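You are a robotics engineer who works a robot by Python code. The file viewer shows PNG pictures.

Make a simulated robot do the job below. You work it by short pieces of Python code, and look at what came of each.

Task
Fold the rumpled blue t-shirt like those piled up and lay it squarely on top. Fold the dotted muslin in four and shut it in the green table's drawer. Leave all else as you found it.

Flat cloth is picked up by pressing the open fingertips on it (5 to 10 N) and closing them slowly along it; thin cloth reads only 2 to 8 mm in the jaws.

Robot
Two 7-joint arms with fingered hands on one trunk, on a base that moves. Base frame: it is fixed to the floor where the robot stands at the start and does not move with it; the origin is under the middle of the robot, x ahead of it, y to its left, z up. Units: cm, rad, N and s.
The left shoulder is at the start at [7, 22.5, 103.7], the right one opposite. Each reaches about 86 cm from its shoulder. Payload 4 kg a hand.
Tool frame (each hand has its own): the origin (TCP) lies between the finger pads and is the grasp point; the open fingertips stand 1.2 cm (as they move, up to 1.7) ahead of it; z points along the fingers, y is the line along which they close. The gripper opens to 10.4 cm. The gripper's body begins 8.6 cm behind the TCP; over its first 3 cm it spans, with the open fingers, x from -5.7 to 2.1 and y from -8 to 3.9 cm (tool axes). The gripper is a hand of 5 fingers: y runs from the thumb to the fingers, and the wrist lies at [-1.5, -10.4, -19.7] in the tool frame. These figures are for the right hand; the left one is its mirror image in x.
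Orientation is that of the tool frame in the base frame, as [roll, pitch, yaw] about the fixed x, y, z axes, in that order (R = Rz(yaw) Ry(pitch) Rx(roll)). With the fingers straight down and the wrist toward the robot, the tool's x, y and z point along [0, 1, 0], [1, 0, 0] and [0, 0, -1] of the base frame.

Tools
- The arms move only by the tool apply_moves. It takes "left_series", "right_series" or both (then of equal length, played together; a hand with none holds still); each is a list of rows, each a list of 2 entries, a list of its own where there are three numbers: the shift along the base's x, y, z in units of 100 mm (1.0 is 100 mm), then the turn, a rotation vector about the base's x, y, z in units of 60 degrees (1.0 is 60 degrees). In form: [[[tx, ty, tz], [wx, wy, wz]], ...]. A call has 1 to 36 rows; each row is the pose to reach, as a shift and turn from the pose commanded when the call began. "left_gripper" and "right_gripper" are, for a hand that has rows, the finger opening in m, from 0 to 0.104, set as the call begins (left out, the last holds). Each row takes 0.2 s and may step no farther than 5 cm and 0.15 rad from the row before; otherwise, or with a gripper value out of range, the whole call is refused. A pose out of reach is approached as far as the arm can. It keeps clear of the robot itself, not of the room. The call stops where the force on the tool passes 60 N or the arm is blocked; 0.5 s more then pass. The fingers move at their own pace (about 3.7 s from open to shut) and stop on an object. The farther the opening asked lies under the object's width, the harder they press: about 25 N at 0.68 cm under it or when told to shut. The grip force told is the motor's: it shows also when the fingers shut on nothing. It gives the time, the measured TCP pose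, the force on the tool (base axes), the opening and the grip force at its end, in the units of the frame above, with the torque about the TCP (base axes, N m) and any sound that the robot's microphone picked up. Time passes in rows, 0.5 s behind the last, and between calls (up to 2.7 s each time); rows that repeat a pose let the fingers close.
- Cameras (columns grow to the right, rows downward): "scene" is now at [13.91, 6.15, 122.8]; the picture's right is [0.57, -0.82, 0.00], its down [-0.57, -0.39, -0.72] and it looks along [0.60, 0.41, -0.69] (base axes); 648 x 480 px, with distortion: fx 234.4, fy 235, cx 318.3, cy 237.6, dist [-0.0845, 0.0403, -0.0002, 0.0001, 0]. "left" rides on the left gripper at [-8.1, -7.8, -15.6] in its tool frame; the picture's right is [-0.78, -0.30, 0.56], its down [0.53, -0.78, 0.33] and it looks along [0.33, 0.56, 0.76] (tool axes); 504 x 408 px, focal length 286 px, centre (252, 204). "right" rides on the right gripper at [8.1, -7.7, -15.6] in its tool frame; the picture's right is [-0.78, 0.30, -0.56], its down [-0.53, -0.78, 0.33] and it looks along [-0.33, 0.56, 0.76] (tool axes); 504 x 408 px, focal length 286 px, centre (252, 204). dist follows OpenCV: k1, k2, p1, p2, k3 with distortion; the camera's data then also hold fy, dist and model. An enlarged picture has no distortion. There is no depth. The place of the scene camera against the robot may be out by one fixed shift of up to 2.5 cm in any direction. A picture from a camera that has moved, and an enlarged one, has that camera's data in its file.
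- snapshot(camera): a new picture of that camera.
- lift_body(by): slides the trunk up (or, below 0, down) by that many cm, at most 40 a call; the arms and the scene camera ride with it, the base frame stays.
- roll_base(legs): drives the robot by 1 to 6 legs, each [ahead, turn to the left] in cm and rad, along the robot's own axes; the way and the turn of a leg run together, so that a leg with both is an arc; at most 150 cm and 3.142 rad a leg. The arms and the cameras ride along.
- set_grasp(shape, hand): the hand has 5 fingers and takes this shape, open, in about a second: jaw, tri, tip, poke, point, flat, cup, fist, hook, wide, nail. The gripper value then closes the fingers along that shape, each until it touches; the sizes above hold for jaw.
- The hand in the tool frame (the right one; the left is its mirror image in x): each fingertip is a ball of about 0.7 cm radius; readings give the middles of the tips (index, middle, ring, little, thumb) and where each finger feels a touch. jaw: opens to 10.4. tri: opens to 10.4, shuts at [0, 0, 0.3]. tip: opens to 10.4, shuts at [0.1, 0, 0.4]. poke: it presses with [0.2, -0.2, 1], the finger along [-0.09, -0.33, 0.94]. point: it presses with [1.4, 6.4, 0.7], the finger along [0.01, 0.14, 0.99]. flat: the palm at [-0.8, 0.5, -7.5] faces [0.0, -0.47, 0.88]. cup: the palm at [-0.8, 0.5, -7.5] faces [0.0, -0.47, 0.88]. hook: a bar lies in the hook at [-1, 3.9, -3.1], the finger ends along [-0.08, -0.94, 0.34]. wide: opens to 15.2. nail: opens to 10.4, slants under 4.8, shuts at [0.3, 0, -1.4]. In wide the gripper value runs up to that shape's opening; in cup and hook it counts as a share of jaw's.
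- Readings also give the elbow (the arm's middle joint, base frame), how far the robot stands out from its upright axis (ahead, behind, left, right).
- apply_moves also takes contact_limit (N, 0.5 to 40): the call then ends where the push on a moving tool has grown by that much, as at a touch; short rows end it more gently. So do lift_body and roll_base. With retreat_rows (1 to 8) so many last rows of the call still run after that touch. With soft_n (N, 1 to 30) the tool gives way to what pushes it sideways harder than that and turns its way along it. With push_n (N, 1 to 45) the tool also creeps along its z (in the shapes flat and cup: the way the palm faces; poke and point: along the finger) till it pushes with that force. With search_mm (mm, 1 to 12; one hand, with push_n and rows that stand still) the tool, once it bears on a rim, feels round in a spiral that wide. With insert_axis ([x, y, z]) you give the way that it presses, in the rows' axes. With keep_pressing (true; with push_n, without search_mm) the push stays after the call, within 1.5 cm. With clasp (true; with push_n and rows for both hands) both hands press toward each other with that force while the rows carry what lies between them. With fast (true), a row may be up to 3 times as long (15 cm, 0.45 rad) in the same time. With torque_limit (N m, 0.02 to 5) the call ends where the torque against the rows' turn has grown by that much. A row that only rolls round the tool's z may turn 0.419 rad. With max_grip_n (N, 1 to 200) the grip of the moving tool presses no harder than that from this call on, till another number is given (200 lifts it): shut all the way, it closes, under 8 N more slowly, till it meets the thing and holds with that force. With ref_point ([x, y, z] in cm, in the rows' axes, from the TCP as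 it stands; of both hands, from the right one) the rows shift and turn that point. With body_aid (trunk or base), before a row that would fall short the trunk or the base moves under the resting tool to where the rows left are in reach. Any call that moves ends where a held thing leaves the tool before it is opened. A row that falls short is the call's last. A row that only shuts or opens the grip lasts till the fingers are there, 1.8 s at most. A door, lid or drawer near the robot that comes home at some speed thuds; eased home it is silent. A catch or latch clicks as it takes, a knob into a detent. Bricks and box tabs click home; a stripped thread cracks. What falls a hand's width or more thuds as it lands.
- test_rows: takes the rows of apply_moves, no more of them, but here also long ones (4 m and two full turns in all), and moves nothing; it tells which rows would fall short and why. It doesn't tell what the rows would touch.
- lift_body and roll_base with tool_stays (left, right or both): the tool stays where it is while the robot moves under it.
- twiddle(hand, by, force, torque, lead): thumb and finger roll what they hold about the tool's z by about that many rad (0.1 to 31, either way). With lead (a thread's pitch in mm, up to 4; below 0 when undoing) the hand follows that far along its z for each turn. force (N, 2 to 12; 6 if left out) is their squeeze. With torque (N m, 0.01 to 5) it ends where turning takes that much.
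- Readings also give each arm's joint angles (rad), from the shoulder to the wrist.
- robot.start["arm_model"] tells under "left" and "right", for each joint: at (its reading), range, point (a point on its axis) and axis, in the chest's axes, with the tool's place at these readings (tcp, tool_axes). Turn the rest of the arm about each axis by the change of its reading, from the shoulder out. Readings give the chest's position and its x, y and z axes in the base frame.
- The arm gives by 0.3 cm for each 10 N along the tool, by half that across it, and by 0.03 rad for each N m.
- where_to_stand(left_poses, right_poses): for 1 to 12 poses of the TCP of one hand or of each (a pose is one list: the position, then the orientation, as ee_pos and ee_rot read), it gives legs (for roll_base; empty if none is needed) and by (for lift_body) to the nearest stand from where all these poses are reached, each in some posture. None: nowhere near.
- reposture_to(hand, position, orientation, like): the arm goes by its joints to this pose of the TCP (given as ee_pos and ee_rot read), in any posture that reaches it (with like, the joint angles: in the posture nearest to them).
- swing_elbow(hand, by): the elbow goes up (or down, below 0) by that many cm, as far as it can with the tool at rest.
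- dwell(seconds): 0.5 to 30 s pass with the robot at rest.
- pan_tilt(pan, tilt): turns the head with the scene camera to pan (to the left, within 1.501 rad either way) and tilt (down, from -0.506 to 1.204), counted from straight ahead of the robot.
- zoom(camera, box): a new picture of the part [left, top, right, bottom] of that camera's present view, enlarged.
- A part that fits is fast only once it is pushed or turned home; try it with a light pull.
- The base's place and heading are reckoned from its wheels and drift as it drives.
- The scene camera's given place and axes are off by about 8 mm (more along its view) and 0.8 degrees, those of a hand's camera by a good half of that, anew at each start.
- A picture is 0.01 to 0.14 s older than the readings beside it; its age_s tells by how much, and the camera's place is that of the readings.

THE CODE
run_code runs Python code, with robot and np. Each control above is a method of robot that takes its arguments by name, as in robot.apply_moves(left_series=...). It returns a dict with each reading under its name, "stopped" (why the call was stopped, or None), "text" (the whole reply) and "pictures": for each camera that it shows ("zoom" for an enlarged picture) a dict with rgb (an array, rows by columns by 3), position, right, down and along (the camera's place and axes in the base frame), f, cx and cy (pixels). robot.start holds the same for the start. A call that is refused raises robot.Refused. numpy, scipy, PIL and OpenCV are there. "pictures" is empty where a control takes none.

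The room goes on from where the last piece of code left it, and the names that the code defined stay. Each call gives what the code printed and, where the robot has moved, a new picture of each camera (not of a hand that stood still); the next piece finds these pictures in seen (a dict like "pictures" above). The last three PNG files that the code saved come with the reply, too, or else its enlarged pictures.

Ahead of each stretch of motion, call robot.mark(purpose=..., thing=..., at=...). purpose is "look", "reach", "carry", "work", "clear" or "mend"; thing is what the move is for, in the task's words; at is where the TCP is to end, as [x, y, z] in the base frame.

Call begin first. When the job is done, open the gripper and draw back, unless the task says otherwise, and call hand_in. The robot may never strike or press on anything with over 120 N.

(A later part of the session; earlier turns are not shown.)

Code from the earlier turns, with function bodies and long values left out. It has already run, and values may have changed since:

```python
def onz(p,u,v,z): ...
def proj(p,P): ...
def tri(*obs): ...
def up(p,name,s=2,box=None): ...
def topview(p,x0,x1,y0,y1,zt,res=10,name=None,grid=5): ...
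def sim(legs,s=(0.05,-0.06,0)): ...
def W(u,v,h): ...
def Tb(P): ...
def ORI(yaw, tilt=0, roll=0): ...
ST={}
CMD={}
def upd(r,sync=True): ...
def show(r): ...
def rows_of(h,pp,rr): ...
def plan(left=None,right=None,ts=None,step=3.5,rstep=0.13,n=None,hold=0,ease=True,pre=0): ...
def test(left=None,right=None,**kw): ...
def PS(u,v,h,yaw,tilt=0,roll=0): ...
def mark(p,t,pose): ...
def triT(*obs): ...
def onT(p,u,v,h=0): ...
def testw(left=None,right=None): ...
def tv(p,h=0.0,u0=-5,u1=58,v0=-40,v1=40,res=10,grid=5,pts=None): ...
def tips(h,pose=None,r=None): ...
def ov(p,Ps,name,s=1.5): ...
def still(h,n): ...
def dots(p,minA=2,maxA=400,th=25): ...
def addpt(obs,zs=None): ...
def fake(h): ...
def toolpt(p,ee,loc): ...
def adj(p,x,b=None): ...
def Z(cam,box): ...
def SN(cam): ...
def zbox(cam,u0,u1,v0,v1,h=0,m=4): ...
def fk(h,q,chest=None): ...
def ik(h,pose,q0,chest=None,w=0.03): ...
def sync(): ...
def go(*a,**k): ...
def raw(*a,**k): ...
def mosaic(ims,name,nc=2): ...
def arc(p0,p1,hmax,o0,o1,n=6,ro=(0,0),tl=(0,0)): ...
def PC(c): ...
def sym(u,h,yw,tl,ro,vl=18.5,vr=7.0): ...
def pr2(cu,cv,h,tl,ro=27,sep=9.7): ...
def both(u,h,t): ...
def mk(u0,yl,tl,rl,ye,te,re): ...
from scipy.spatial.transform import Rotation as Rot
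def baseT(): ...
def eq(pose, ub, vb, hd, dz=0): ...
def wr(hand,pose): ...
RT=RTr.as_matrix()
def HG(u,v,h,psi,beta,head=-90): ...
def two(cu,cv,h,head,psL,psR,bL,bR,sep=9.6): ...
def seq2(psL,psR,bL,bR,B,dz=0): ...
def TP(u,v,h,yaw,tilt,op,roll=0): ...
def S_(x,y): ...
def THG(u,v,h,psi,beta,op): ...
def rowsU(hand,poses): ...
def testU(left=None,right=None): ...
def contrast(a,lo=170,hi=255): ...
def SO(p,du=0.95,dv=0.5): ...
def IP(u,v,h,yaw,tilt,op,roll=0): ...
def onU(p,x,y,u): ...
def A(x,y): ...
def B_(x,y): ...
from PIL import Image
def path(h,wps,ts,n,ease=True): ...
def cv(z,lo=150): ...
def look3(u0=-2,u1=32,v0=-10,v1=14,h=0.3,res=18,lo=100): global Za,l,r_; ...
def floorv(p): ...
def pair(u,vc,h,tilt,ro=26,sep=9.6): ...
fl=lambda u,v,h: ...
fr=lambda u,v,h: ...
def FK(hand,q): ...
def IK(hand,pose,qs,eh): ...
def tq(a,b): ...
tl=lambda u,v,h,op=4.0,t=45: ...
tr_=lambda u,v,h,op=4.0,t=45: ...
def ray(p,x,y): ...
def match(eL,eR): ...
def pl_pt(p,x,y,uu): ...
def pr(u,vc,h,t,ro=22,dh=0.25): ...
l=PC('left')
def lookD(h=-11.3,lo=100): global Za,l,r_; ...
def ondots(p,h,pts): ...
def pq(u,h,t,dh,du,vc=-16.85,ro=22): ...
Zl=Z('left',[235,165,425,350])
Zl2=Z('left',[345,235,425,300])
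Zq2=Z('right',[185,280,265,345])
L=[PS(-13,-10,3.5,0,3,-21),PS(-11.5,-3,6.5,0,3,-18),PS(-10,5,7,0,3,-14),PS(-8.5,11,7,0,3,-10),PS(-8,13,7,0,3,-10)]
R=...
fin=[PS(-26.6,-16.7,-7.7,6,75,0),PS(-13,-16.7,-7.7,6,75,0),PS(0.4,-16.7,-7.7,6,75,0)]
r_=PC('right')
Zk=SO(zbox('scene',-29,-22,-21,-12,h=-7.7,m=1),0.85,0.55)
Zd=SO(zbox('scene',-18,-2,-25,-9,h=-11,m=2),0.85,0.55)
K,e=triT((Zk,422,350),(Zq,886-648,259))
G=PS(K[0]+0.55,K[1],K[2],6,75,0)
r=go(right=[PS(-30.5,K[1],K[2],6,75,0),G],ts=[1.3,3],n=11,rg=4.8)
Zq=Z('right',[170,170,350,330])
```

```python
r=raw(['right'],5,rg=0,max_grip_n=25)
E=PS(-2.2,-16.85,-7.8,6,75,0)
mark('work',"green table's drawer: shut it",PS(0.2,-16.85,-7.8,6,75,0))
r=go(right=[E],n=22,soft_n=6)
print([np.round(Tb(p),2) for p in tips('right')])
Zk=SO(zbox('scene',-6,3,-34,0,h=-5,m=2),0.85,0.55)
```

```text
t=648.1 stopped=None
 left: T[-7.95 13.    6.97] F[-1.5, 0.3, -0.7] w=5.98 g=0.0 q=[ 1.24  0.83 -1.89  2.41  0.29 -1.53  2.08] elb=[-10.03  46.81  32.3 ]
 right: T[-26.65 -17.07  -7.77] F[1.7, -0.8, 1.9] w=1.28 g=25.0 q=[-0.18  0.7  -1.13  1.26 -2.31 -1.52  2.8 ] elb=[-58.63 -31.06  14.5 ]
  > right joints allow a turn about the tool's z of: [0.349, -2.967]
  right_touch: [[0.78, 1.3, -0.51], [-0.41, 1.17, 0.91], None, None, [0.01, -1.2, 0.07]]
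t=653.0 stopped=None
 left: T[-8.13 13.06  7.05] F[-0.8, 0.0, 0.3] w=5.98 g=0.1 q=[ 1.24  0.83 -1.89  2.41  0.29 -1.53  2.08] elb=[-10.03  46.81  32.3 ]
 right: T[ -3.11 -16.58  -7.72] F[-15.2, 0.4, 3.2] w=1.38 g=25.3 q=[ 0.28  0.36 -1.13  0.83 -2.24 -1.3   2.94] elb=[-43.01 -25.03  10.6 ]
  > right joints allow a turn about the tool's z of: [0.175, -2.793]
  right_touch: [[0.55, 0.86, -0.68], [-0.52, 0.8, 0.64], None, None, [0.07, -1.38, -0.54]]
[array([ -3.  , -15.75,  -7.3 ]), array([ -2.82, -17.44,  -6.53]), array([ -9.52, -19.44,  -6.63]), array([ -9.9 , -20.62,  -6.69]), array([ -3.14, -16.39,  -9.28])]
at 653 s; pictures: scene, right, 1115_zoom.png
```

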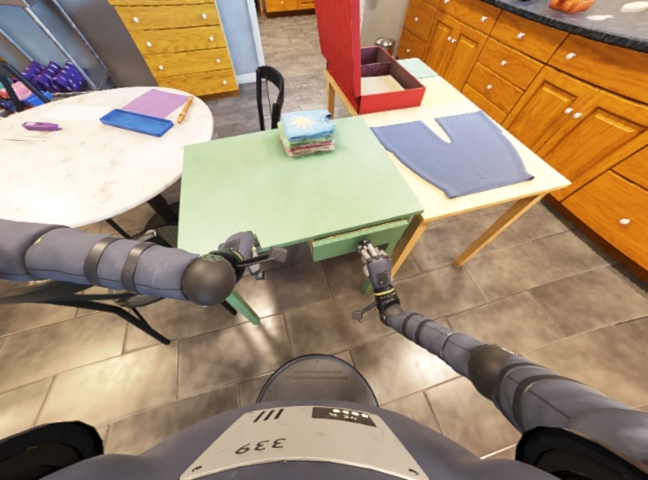

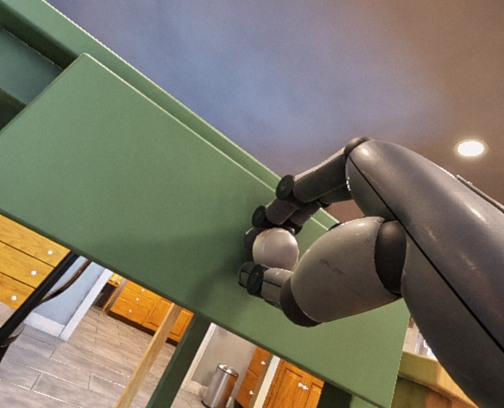

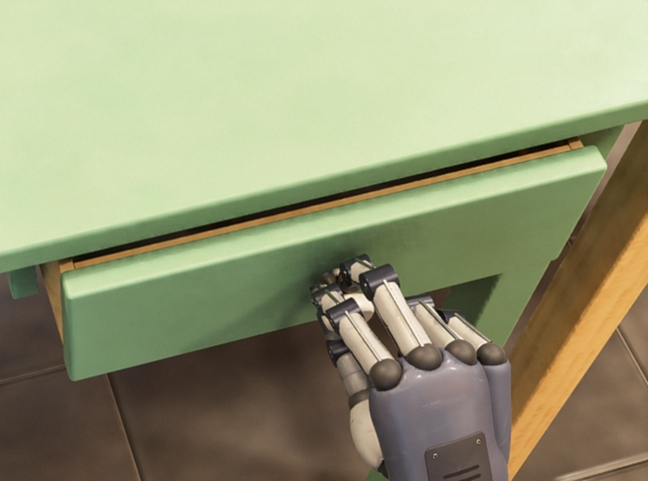

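```python
p,Rq=CMD['right']; t0=Tb(p)
E=(W(2.2,t0[1],t0[2]),Rq)
testU(right=[E])
r=go(right=[E],n=16,ease=False,soft_n=6,contact_limit=10)
print([np.round(Tb(p),2) for p in tips('right')])
Zk=SO(zbox('scene',-6,3,-34,0,h=-5,m=2),0.85,0.55)
```

```text
every row is in reach
t=656.5 stopped=stopped in row 16 (right hand): the force on the tool changed by as much as was asked; the commanded pose now lies on the row's line, as far along as the tool got
 left: T[-8.06 13.03  7.01] F[0.6, 0.6, -0.3] w=5.98 g=0.1 q=[ 1.24  0.83 -1.89  2.41  0.29 -1.53  2.08] elb=[-10.03  46.81  32.3 ]
 right: T[  1.07 -16.42  -7.75] F[-4.1, -0.8, 2.3] w=1.41 g=25.2 q=[ 0.42  0.24 -1.27  0.57 -2.14 -1.38  3.01] elb=[-37.79 -22.44  11.2 ]
  > right joints allow a turn about the tool's z of: [0.0, -2.967]
  > heard: thud
  > stopped in row 16 (right hand): the force on the tool changed by as much as was asked; the commanded pose now lies on the row's line, as far along as the tool got
  right_touch: [[0.71, 1.05, -1.08], [-0.69, 0.74, 0.61], None, None, [0.12, -1.42, -0.79]]
[array([  1.21, -15.58,  -7.46]), array([  1.35, -17.33,  -6.62]), array([ -5.35, -19.29,  -6.79]), array([ -5.73, -20.47,  -6.85]), array([  1.  , -16.26,  -9.15])]
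at 656 s; pictures: scene, right, 1121_zoom.png
```

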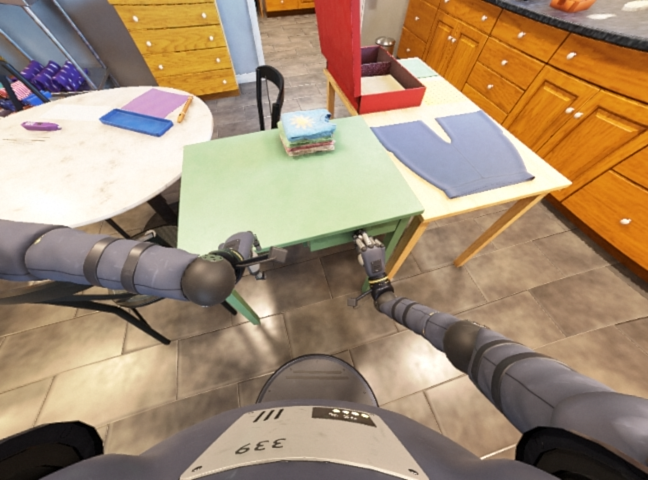

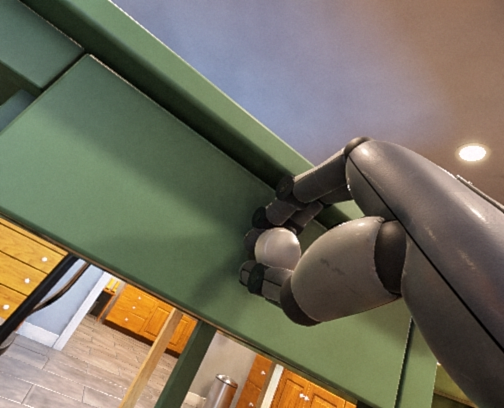

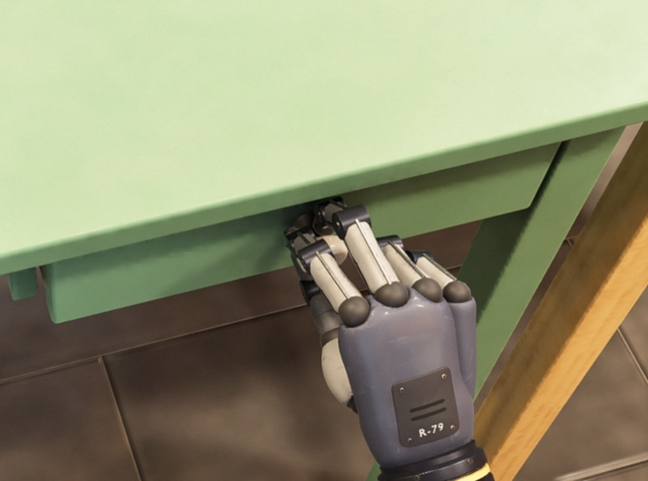

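```python
p,Rq=CMD['right']; t0=Tb(p)
R=[(W(t0[0]-0.25,t0[1],t0[2]),Rq),(W(t0[0]-0.35,t0[1],t0[2]),Rq),(W(-4,t0[1]-0.1,t0[2]),Rq),PS(-10,-18,-5.5,5,66,3),PS(-16,-21,-1,2,52,6)]
mark('clear','drawer knob: let go',R[-1])
r=go(right=R,ts=[1,5,9,12.5,16.5],n=17,ease=False,rg=4.2)
print([np.round(Tb(p),2) for p in tips('right')])
r_=PC('right'); l=PC('left')
Zk=SO(zbox('scene',-6,3,-34,0,h=-5,m=2),0.85,0.55); Zp=SO(zbox('scene',34,54,-24,1,h=6,m=2),0.85,0.55)
mosaic([Image.fromarray(Zk['rgb']),Image.fromarray(Zp['rgb'])],'a.png',2)
```

```text
t=660.9 stopped=stopped in row 15 (right hand): the force on the tool passed its limit at 76 N (the readings are from after the stop); the commanded pose is now the measured one
 left: T[-8.   13.05  6.95] F[-0.3, -0.1, -1.1] w=5.98 g=0.0 q=[ 1.24  0.83 -1.88  2.41  0.29 -1.53  2.08] elb=[-10.12  46.92  32.3 ]
 right: T[-11.86 -16.88  -8.95] F[-7.9, -0.6, -8.9] w=4.06 g=0.1 q=[ 0.17  0.76 -1.28  1.44 -1.94 -0.96  2.71] elb=[-50.37 -34.78  15.9 ]
  > right joints allow a turn about the tool's z of: [3.84, -4.014]
  > stops so far: 1, the hardest at 76 N
  > stopped in row 15 (right hand): the force on the tool passed its limit at 76 N (the readings are from after the stop); the commanded pose is now the measured one
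  right_touch: [None, [-0.74, 2.94, 1.1], None, None, None]
[array([-10.2 , -15.81,  -7.02]), array([ -9.76, -17.53,  -6.55]), array([-16.46, -20.22,  -6.57]), array([-16.85, -21.37,  -6.33]), array([-13.02, -16.93, -11.28])]
at 661 s; hardest force stop 76 N; pictures: scene, right, a.png
```

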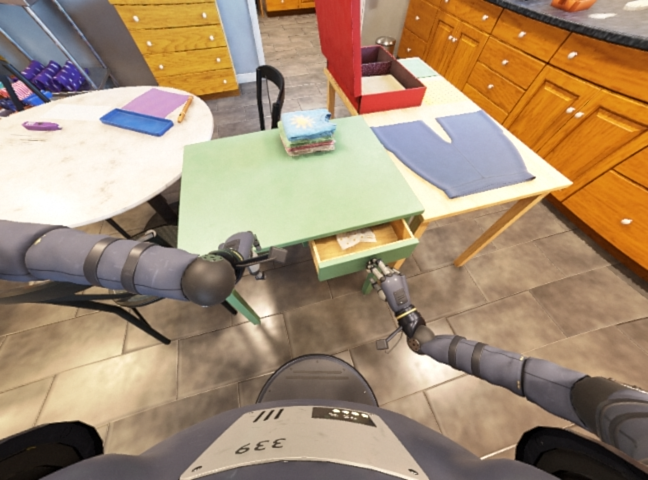

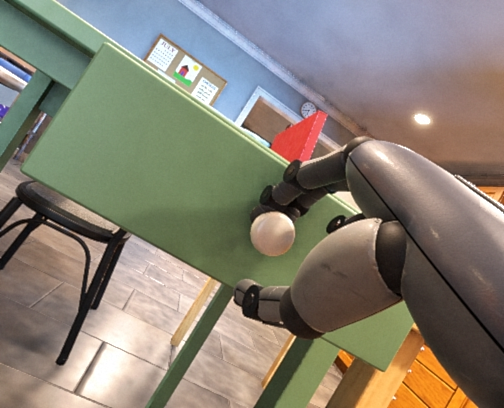

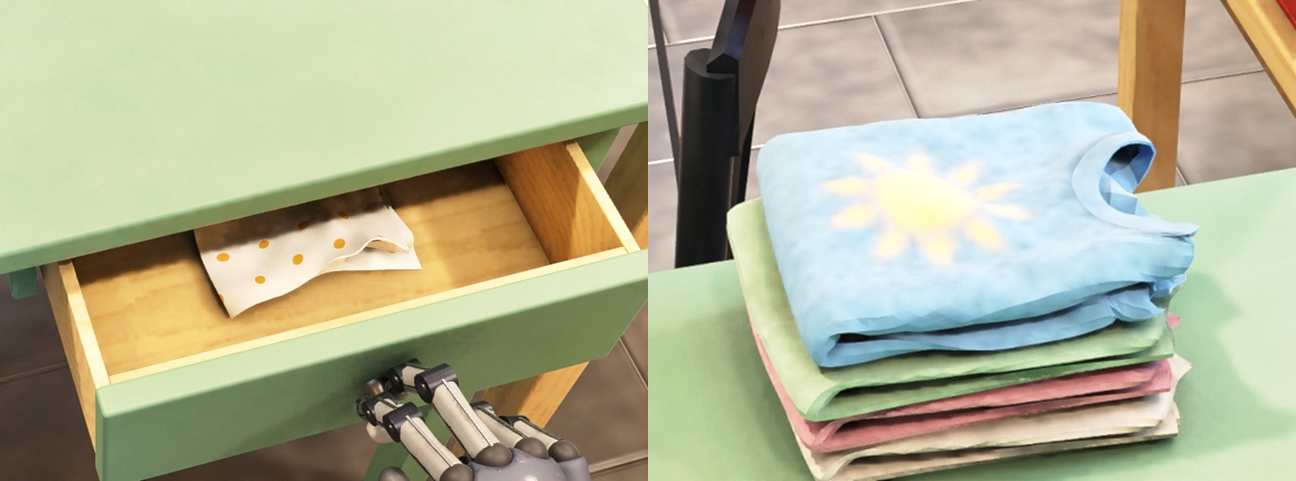

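```python
p=np.array(ST['right_ee_pos']); Rq=Rot.from_euler('xyz',ST['right_ee_rot']); print(Tb(p),RT.T@Rq.apply([0,0,1]),RT.T@Rq.apply([0,1,0]))
E=(W(-12.5,-16.75,-7.9),Rq)
mark('mend','drawer knob: free the fingers',E)
r=go(right=[E],n=4,hold=4,rg=7.0)
print([np.round(Tb(p),2) for p in tips('right')])
Zq=Z('right',[170,130,370,340]); Zk=SO(zbox('scene',-16,-6,-23,-10,h=-7,m=2),0.85,0.55)
mosaic([Image.fromarray(Zk['rgb']),Image.fromarray(Zq['rgb'])],'a.png',2)
```

```text
[-11.86 -16.88  -8.95] [ 0.82  0.15 -0.55] [0.55 0.05 0.83]
t=663.0 stopped=None
 left: T[-8.07 13.12  7.03] F[-0.5, 0.4, -1.5] w=5.98 g=0.1 q=[ 1.24  0.83 -1.88  2.41  0.29 -1.53  2.08] elb=[-10.13  46.82  32.29]
 right: T[-11.88 -16.76  -6.63] F[0.4, -0.4, 16.3] w=7.45 g=0.1 q=[ 0.17  0.79 -1.27  1.49 -1.94 -0.98  2.69] elb=[-50.76 -35.43  16.4 ]
  > right joints allow a turn about the tool's z of: [3.84, -4.014]
  > stops so far: 1, the hardest at 76 N
  right_touch: [None, [-1.12, 5.27, 1.12], None, None, None]
[array([ -9.42, -15.66,  -3.14]), array([ -8.77, -17.24,  -2.44]), array([-16.6 , -20.1 ,  -4.48]), array([-17.  , -21.25,  -4.26]), array([-13.82, -16.91, -10.5 ])]
at 663 s; pictures: scene, right, a.png
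```

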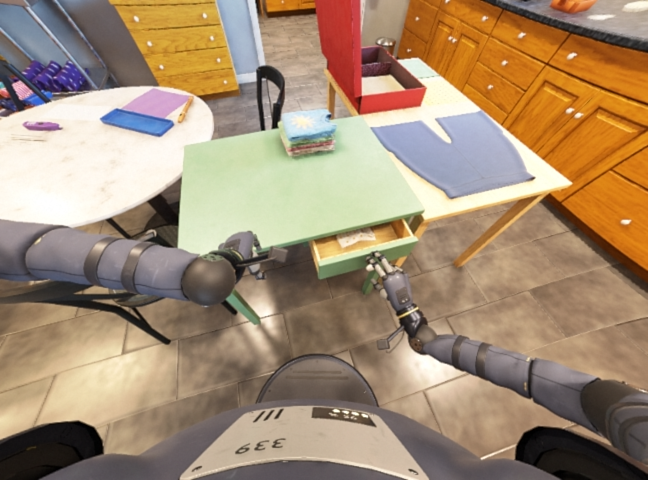

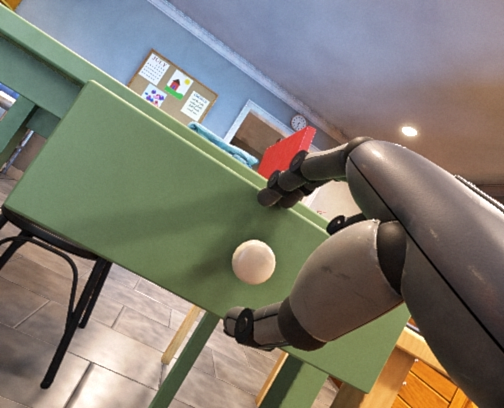

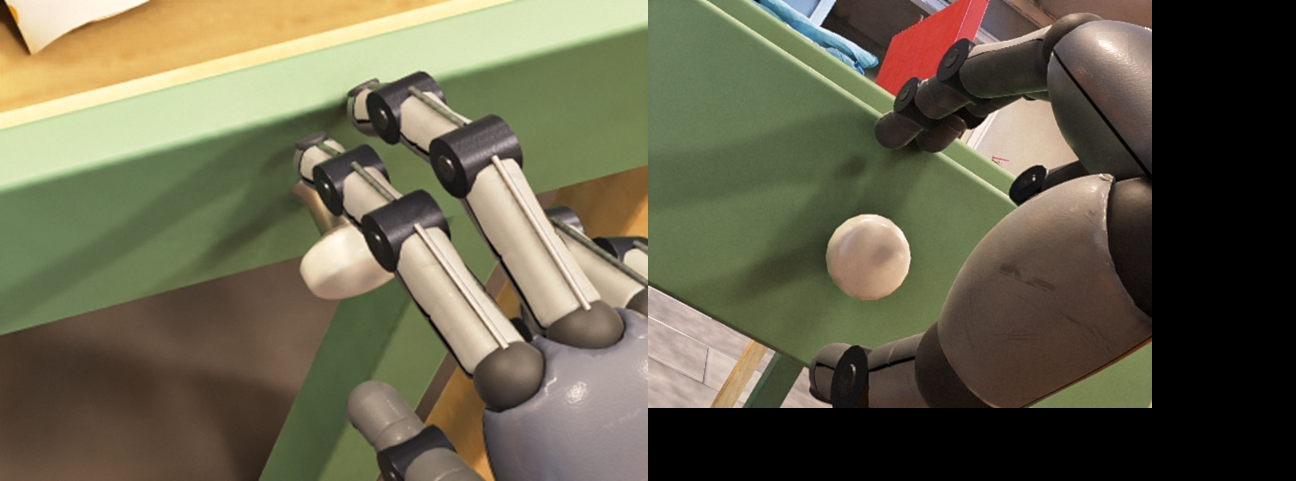

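```python
p,Rq=CMD['right']
A0=PS(-12.6,-22,-8.8,4,68,8); fin=[PS(-5,-22,-8.8,4,68,8),PS(2.6,-22,-8.8,4,68,8)]
R=[(W(-13.6,-16.8,-6.3),Rq),(W(-16.2,-17.2,-6.2),Rq),PS(-17.3,-20,-7.6,5,63,7),PS(-15.5,-22,-8.8,4,68,8)]
testU(right=R+[A0]+fin)
mark('mend',"green table's drawer: back off from the knob",R[-1])
r=go(right=R[:2],ts=[1,2],n=5,contact_limit=15)
print([np.round(Tb(p),2) for p in tips('right')])
Zk=SO(zbox('scene',-16,-6,-23,-10,h=-7,m=2),0.85,0.55)
```

```text
right hand would fall short: row 6, 7 (row 6: joint 7 at its end (1 is at the shoulder); short by 0.4 cm and 0.0 rad; another posture of the arm reaches the last pose; with body_aid the robot looks for a place from which the rows are in reach)
t=665.2 stopped=None
 left: T[-7.99 13.05  7.04] F[-0.6, -0.9, -0.6] w=5.98 g=0.0 q=[ 1.24  0.83 -1.88  2.41  0.29 -1.53  2.08] elb=[-10.13  46.82  32.29]
 right: T[-16.43 -17.2   -6.48] F[-1.0, -3.5, 2.7] w=6.92 g=0.0 q=[ 0.08  0.87 -1.28  1.59 -1.94 -1.03  2.66] elb=[-53.38 -36.77  18.  ]
  > right joints allow a turn about the tool's z of: [3.84, -3.316]
  > stops so far: 1, the hardest at 76 N
[array([-13.88, -16.1 ,  -3.05]), array([-13.68, -17.83,  -3.19]), array([-21.08, -20.55,  -4.21]), array([-21.48, -21.7 ,  -3.98]), array([-18.47, -17.36, -10.3 ])]
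at 665 s; pictures: scene, right, 1142_zoom.png
```

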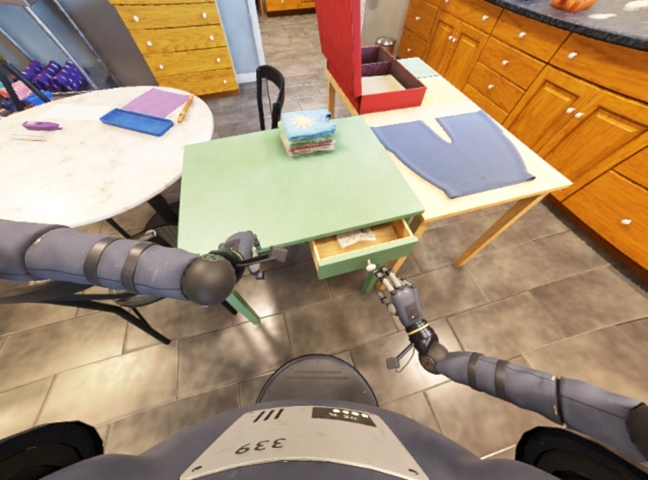

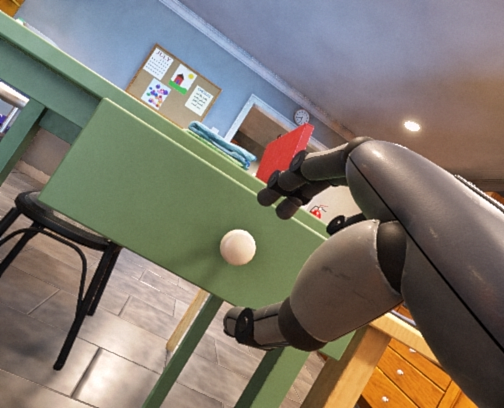

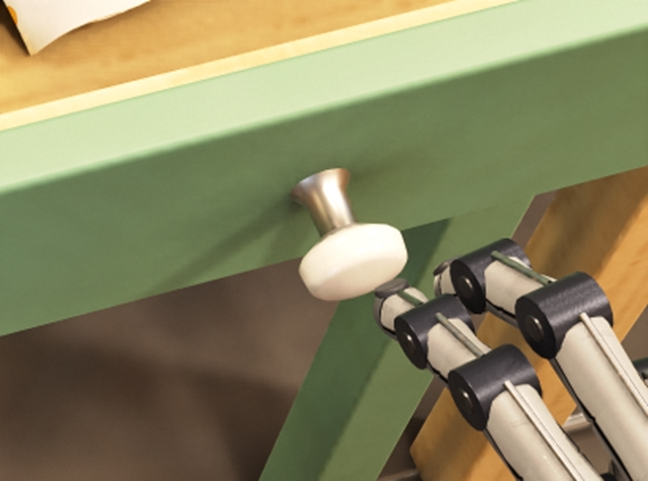

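```python
r_=PC('right'); K,e=triT((Zk,353,260),(r_,238,247)); print('knob',K,e)
qr=np.array(ST['right_joint angles'])
for yaw,t,ro in [(4,68,8),(4,62,0),(0,62,-10),(0,66,-5),(10,62,5),(-8,64,0),(4,58,5),(15,64,-10)]:
    Pz=[PS(-14,-22,-9,yaw,t,ro),PS(-5,-22,-9,yaw,t,ro),PS(3.0,-22,-9,yaw,t,ro)]
    print((yaw,t,ro),[ (eh,np.round(IK('right',Pz[-1],qr,eh)[0][4:],2)) for eh in (11,14)]); testU(right=Pz)
```

```text
knob [-10.85 -16.83  -7.67] [0.14, 0.14]
(4, 68, 8) [(11, array([-1.73, -1.2 ,  2.99])), (14, array([-1.66, -1.24,  2.99]))]
right hand would fall short: row 2, 3 (row 2: joint 7 at its end (1 is at the shoulder); short by 1.1 cm and 0.0 rad; another posture of the arm reaches the last pose; with body_aid the robot looks for a place from which the rows are in reach)
(4, 62, 0) [(11, array([-2.21, -0.88,  2.99])), (14, array([-1.97, -0.97,  2.94]))]
every row is in reach
(0, 62, -10) [(11, array([-2.  , -0.9 ,  2.62])), (14, array([-1.57, -1.12,  2.56]))]
every row is in reach
(0, 66, -5) [(11, array([-2.18, -0.98,  2.85])), (14, array([-1.65, -1.19,  2.76]))]
every row is in reach
(10, 62, 5) [(11, array([-1.79, -1.06,  2.99])), (14, array([-1.71, -1.1 ,  2.99]))]
right hand would fall short: row 3 (row 3: joint 7 at its end (1 is at the shoulder); short by 7.7 cm and 0.0 rad; another posture of the arm reaches the last pose; with body_aid the robot looks for a place from which the rows are in reach)
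(-8, 64, 0) [(11, array([-2.03, -0.95,  2.75])), (14, array([-1.56, -1.17,  2.69]))]
every row is in reach
(4, 58, 5) [(11, array([-2.03, -0.84,  2.99])), (14, array([-1.93, -0.9 ,  2.99]))]
every row is in reach
(15, 64, -10) [(11, array([-2.24, -0.96,  2.99])), (14, array([-2.03, -1.04,  2.96]))]
every row is in reach
at 665 s; pictures: scene
```

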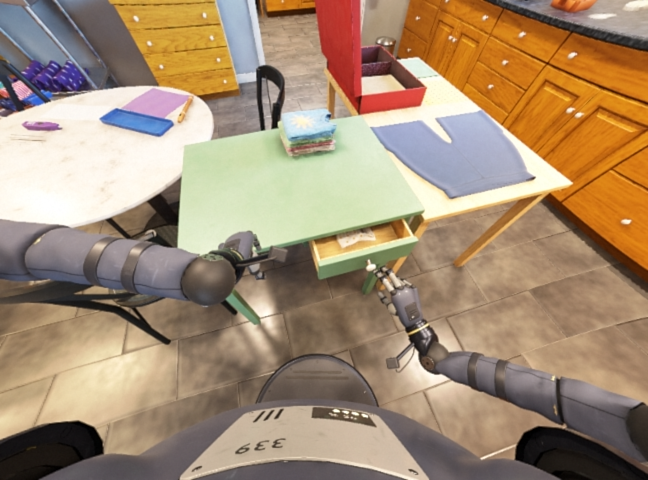

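```python
po=lambda u,v=-23,h=-9.2: PS(u,v,h,0,68,-6)
R=[PS(-16,-20.8,-8.2,3,63,0),po(-13.6),po(-10.6),po(-8.6),po(-0.6)]
testU(right=R+[po(3)])
mark('mend',"green table's drawer: shut it again",po(1.3))
r=go(right=R,ts=[5,10,14,17,28],n=28,ease=False,rg=0,max_grip_n=20)
print([np.round(Tb(p),2) for p in tips('right')])
Zk=SO(zbox('scene',-6,3,-34,0,h=-5,m=2),0.85,0.55)
r_=PC('right')
```

```text
every row is in reach
t=671.2 stopped=None
 left: T[-8.15 13.07  7.12] F[1.4, -0.7, -0.6] w=5.98 g=0.1 q=[ 1.24  0.83 -1.88  2.41  0.29 -1.53  2.08] elb=[-10.13  46.82  32.29]
 right: T[ -1.27 -22.96  -9.02] F[-12.8, -3.8, 7.3] w=0.0 g=3.0 q=[ 0.33  0.46 -1.2   0.93 -1.95 -1.16  2.78] elb=[-42.77 -28.29  12.1 ]
  > right joints allow a turn about the tool's z of: [0.698, -4.538]
  > stops so far: 1, the hardest at 76 N
  right_touch: [[0.53, -0.11, 0.74], None, None, None, None]
[array([ -1.14, -22.21,  -9.51]), array([ -1.06, -23.9 ,  -8.96]), array([ -7.37, -24.8 ,  -7.3 ]), array([ -7.99, -25.88,  -7.08]), array([ -1.54, -23.18, -10.03])]
at 671 s; pictures: scene, right, 1158_zoom.png
```

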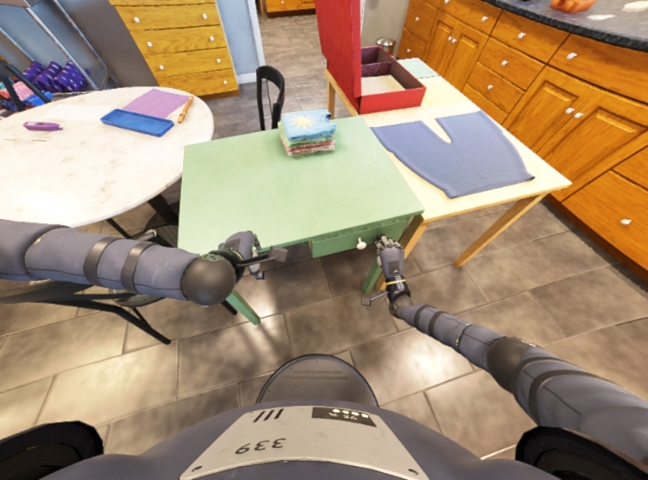

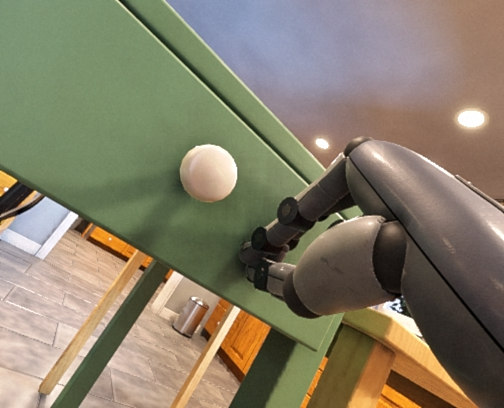

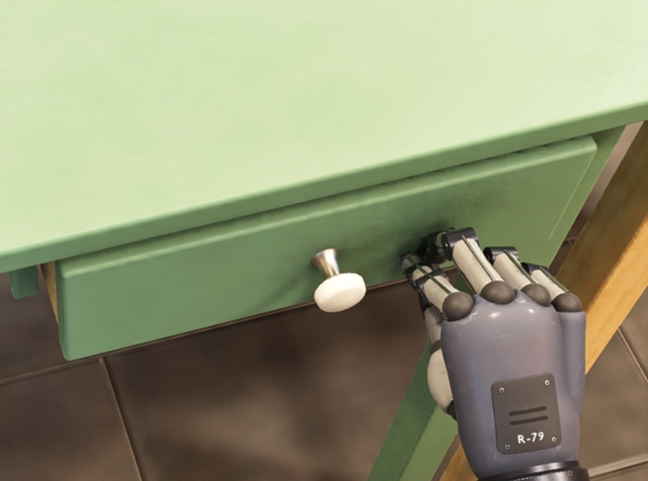

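```python
p,Rq=CMD['right']; t0=Tb(p)
E=(W(t0[0]+4.0,t0[1],t0[2]),Rq)
r=go(right=[E],n=24,ease=False,contact_limit=8)
print([np.round(Tb(p),2) for p in tips('right')])
Zk=SO(zbox('scene',-6,3,-34,0,h=-5,m=2),0.85,0.55)
```

```text
t=675.6 stopped=stopped in row 20 (right hand): the force on the tool changed by as much as was asked; the commanded pose now lies on the row's line, as far along as the tool got
 left: T[-8.07 13.08  7.08] F[-0.2, -0.4, -0.9] w=5.98 g=0.1 q=[ 1.24  0.83 -1.88  2.41  0.29 -1.53  2.08] elb=[-10.12  46.92  32.3 ]
 right: T[  1.37 -22.97  -9.18] F[-6.3, -4.0, 4.0] w=0.0 g=3.2 q=[ 0.39  0.4  -1.21  0.81 -1.96 -1.14  2.83] elb=[-40.35 -26.92  12.1 ]
  > right joints allow a turn about the tool's z of: [0.524, -4.538]
  > stops so far: 1, the hardest at 76 N
  > stopped in row 20 (right hand): the force on the tool changed by as much as was asked; the commanded pose now lies on the row's line, as far along as the tool got
  right_touch: [[0.48, 0.1, 0.91], None, None, None, None]
[array([  1.51, -22.18,  -9.49]), array([  1.57, -23.9 ,  -9.12]), array([ -4.72, -24.81,  -7.45]), array([ -5.35, -25.9 ,  -7.22]), array([  1.17, -23.43, -10.14])]
at 676 s; pictures: scene, right, 1164_zoom.png
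```

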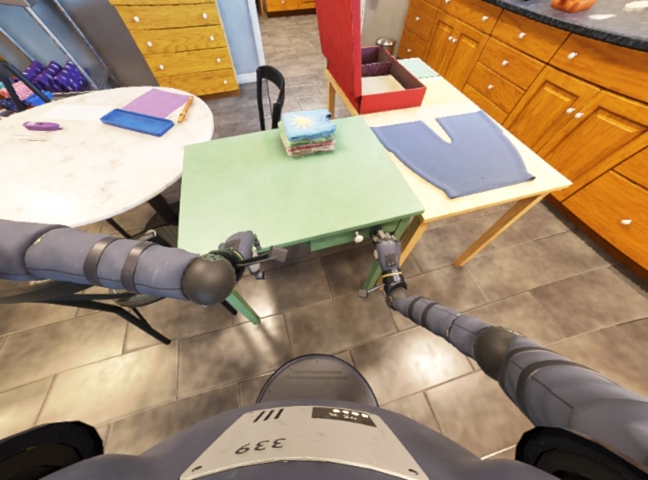

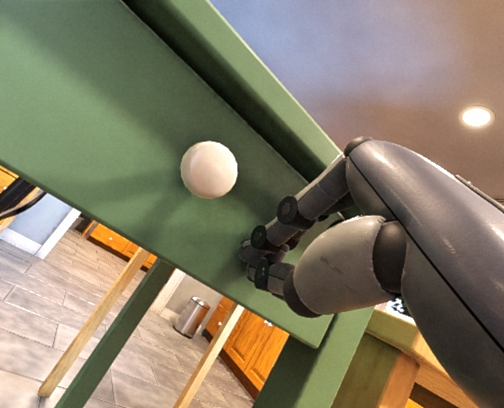

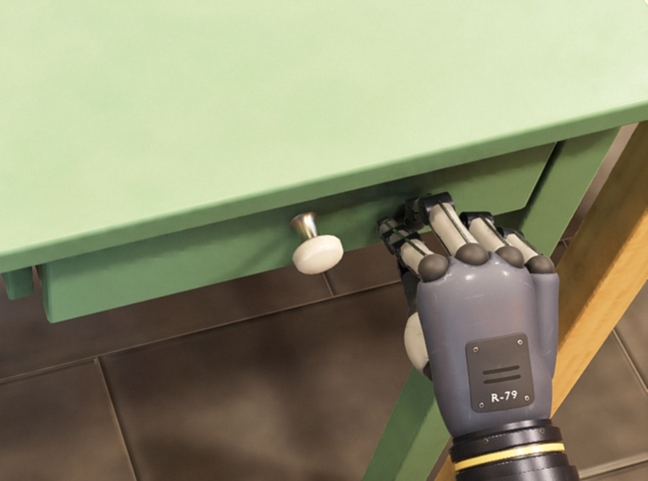

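```python
p,Rq=CMD['right']; t0=Tb(p)
E=PS(-18,-24,-2,0,50,0)
mark('clear',"green table's drawer",E)
r=go(right=[(W(-7.5,-23.2,-9.0),Rq)],n=6)
r=go(right=[E],left=[PS(-12,15,6,0,10,-10)],n=8,rg=9,lg=9)
sc=PC('scene')
Zk=SO(zbox('scene',-6,3,-34,0,h=-5,m=2),0.85,0.55); Zp=SO(zbox('scene',34,54,-24,1,h=6,m=2),0.85,0.55)
r_=PC('right'); l=PC('left')
mosaic([Image.fromarray(Zk['rgb']),Image.fromarray(Zp['rgb'])],'a.png',2)
mosaic([tv(Zp,9.2,32,56,-25,2,22,2),tv(sc,0,-8,62,-48,42,7,10)],'m.png',2)
```

```text
t=677.2 stopped=None
 left: T[-7.97 13.05  7.03] F[-1.7, -1.3, -1.2] w=5.98 g=0.0 q=[ 1.24  0.83 -1.88  2.41  0.29 -1.53  2.08] elb=[-10.13  46.82  32.3 ]
 right: T[ -7.19 -23.25  -8.89] F[0.9, -1.8, 3.8] w=0.0 g=2.8 q=[ 0.21  0.58 -1.2   1.11 -1.93 -1.22  2.71] elb=[-47.35 -30.66  12.8 ]
  > right joints allow a turn about the tool's z of: [0.698, -2.967]
  > stops so far: 1, the hardest at 76 N
t=679.3 stopped=None
 left: T[-11.97  15.02   5.97] F[-0.8, 0.7, -0.3] w=8.98 g=0.1 q=[ 1.12  0.81 -2.02  2.51 -0.03 -1.72  2.16] elb=[-11.06  46.65  29.3 ]
 right: T[-18.01 -23.94  -1.99] F[0.4, -2.4, 2.3] w=9.35 g=0.0 q=[-0.01  1.1  -1.16  1.88 -1.62 -0.96  2.43] elb=[-56.39 -40.78  24.2 ]
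  > left joints allow a turn about the tool's z of: [0.0, -0.349]
  > right joints allow a turn about the tool's z of: [3.665, -1.571]
  > stops so far: 1, the hardest at 76 N
at 679 s; pictures: scene, right, left, a.png, m.png
```

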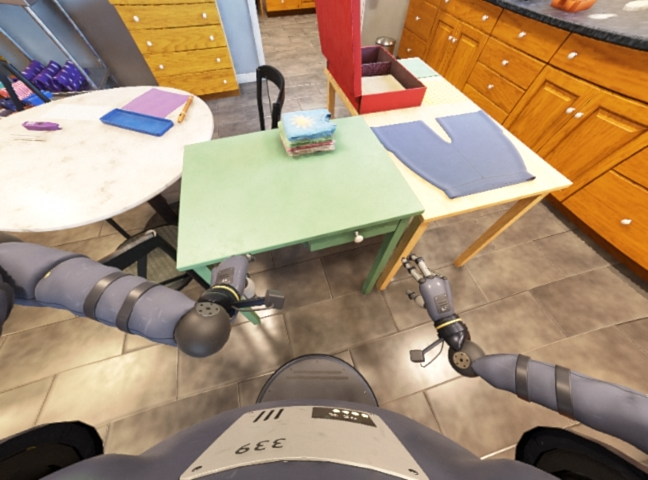

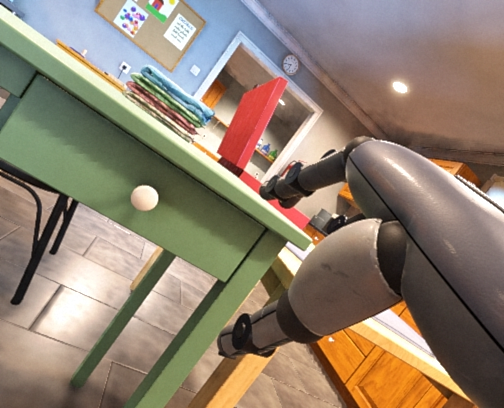

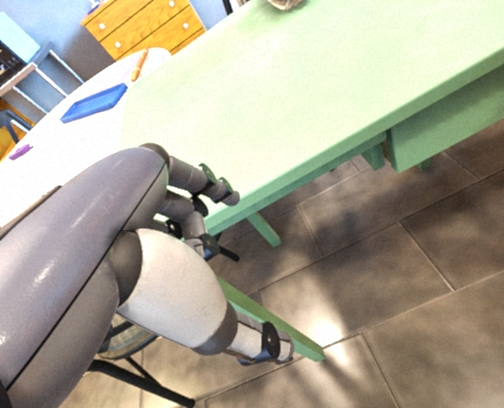

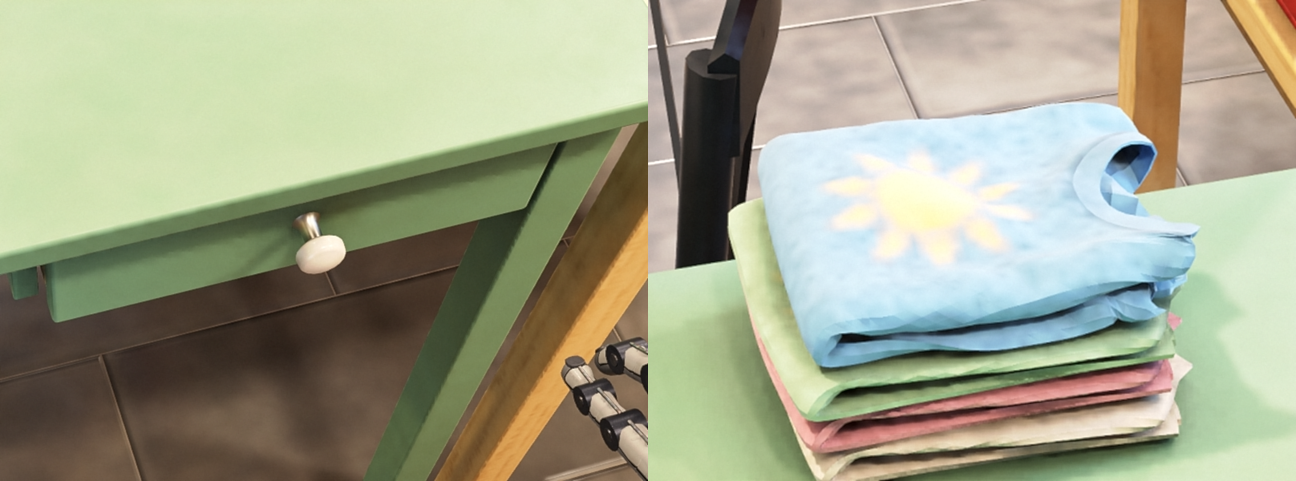

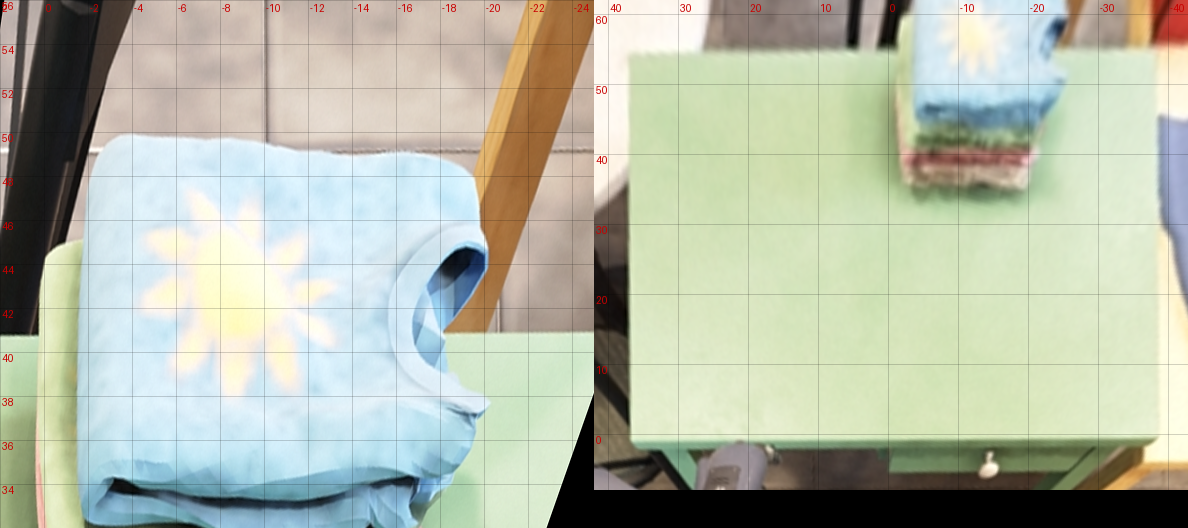

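Request:
hand_in()

```text
Handed in.
```

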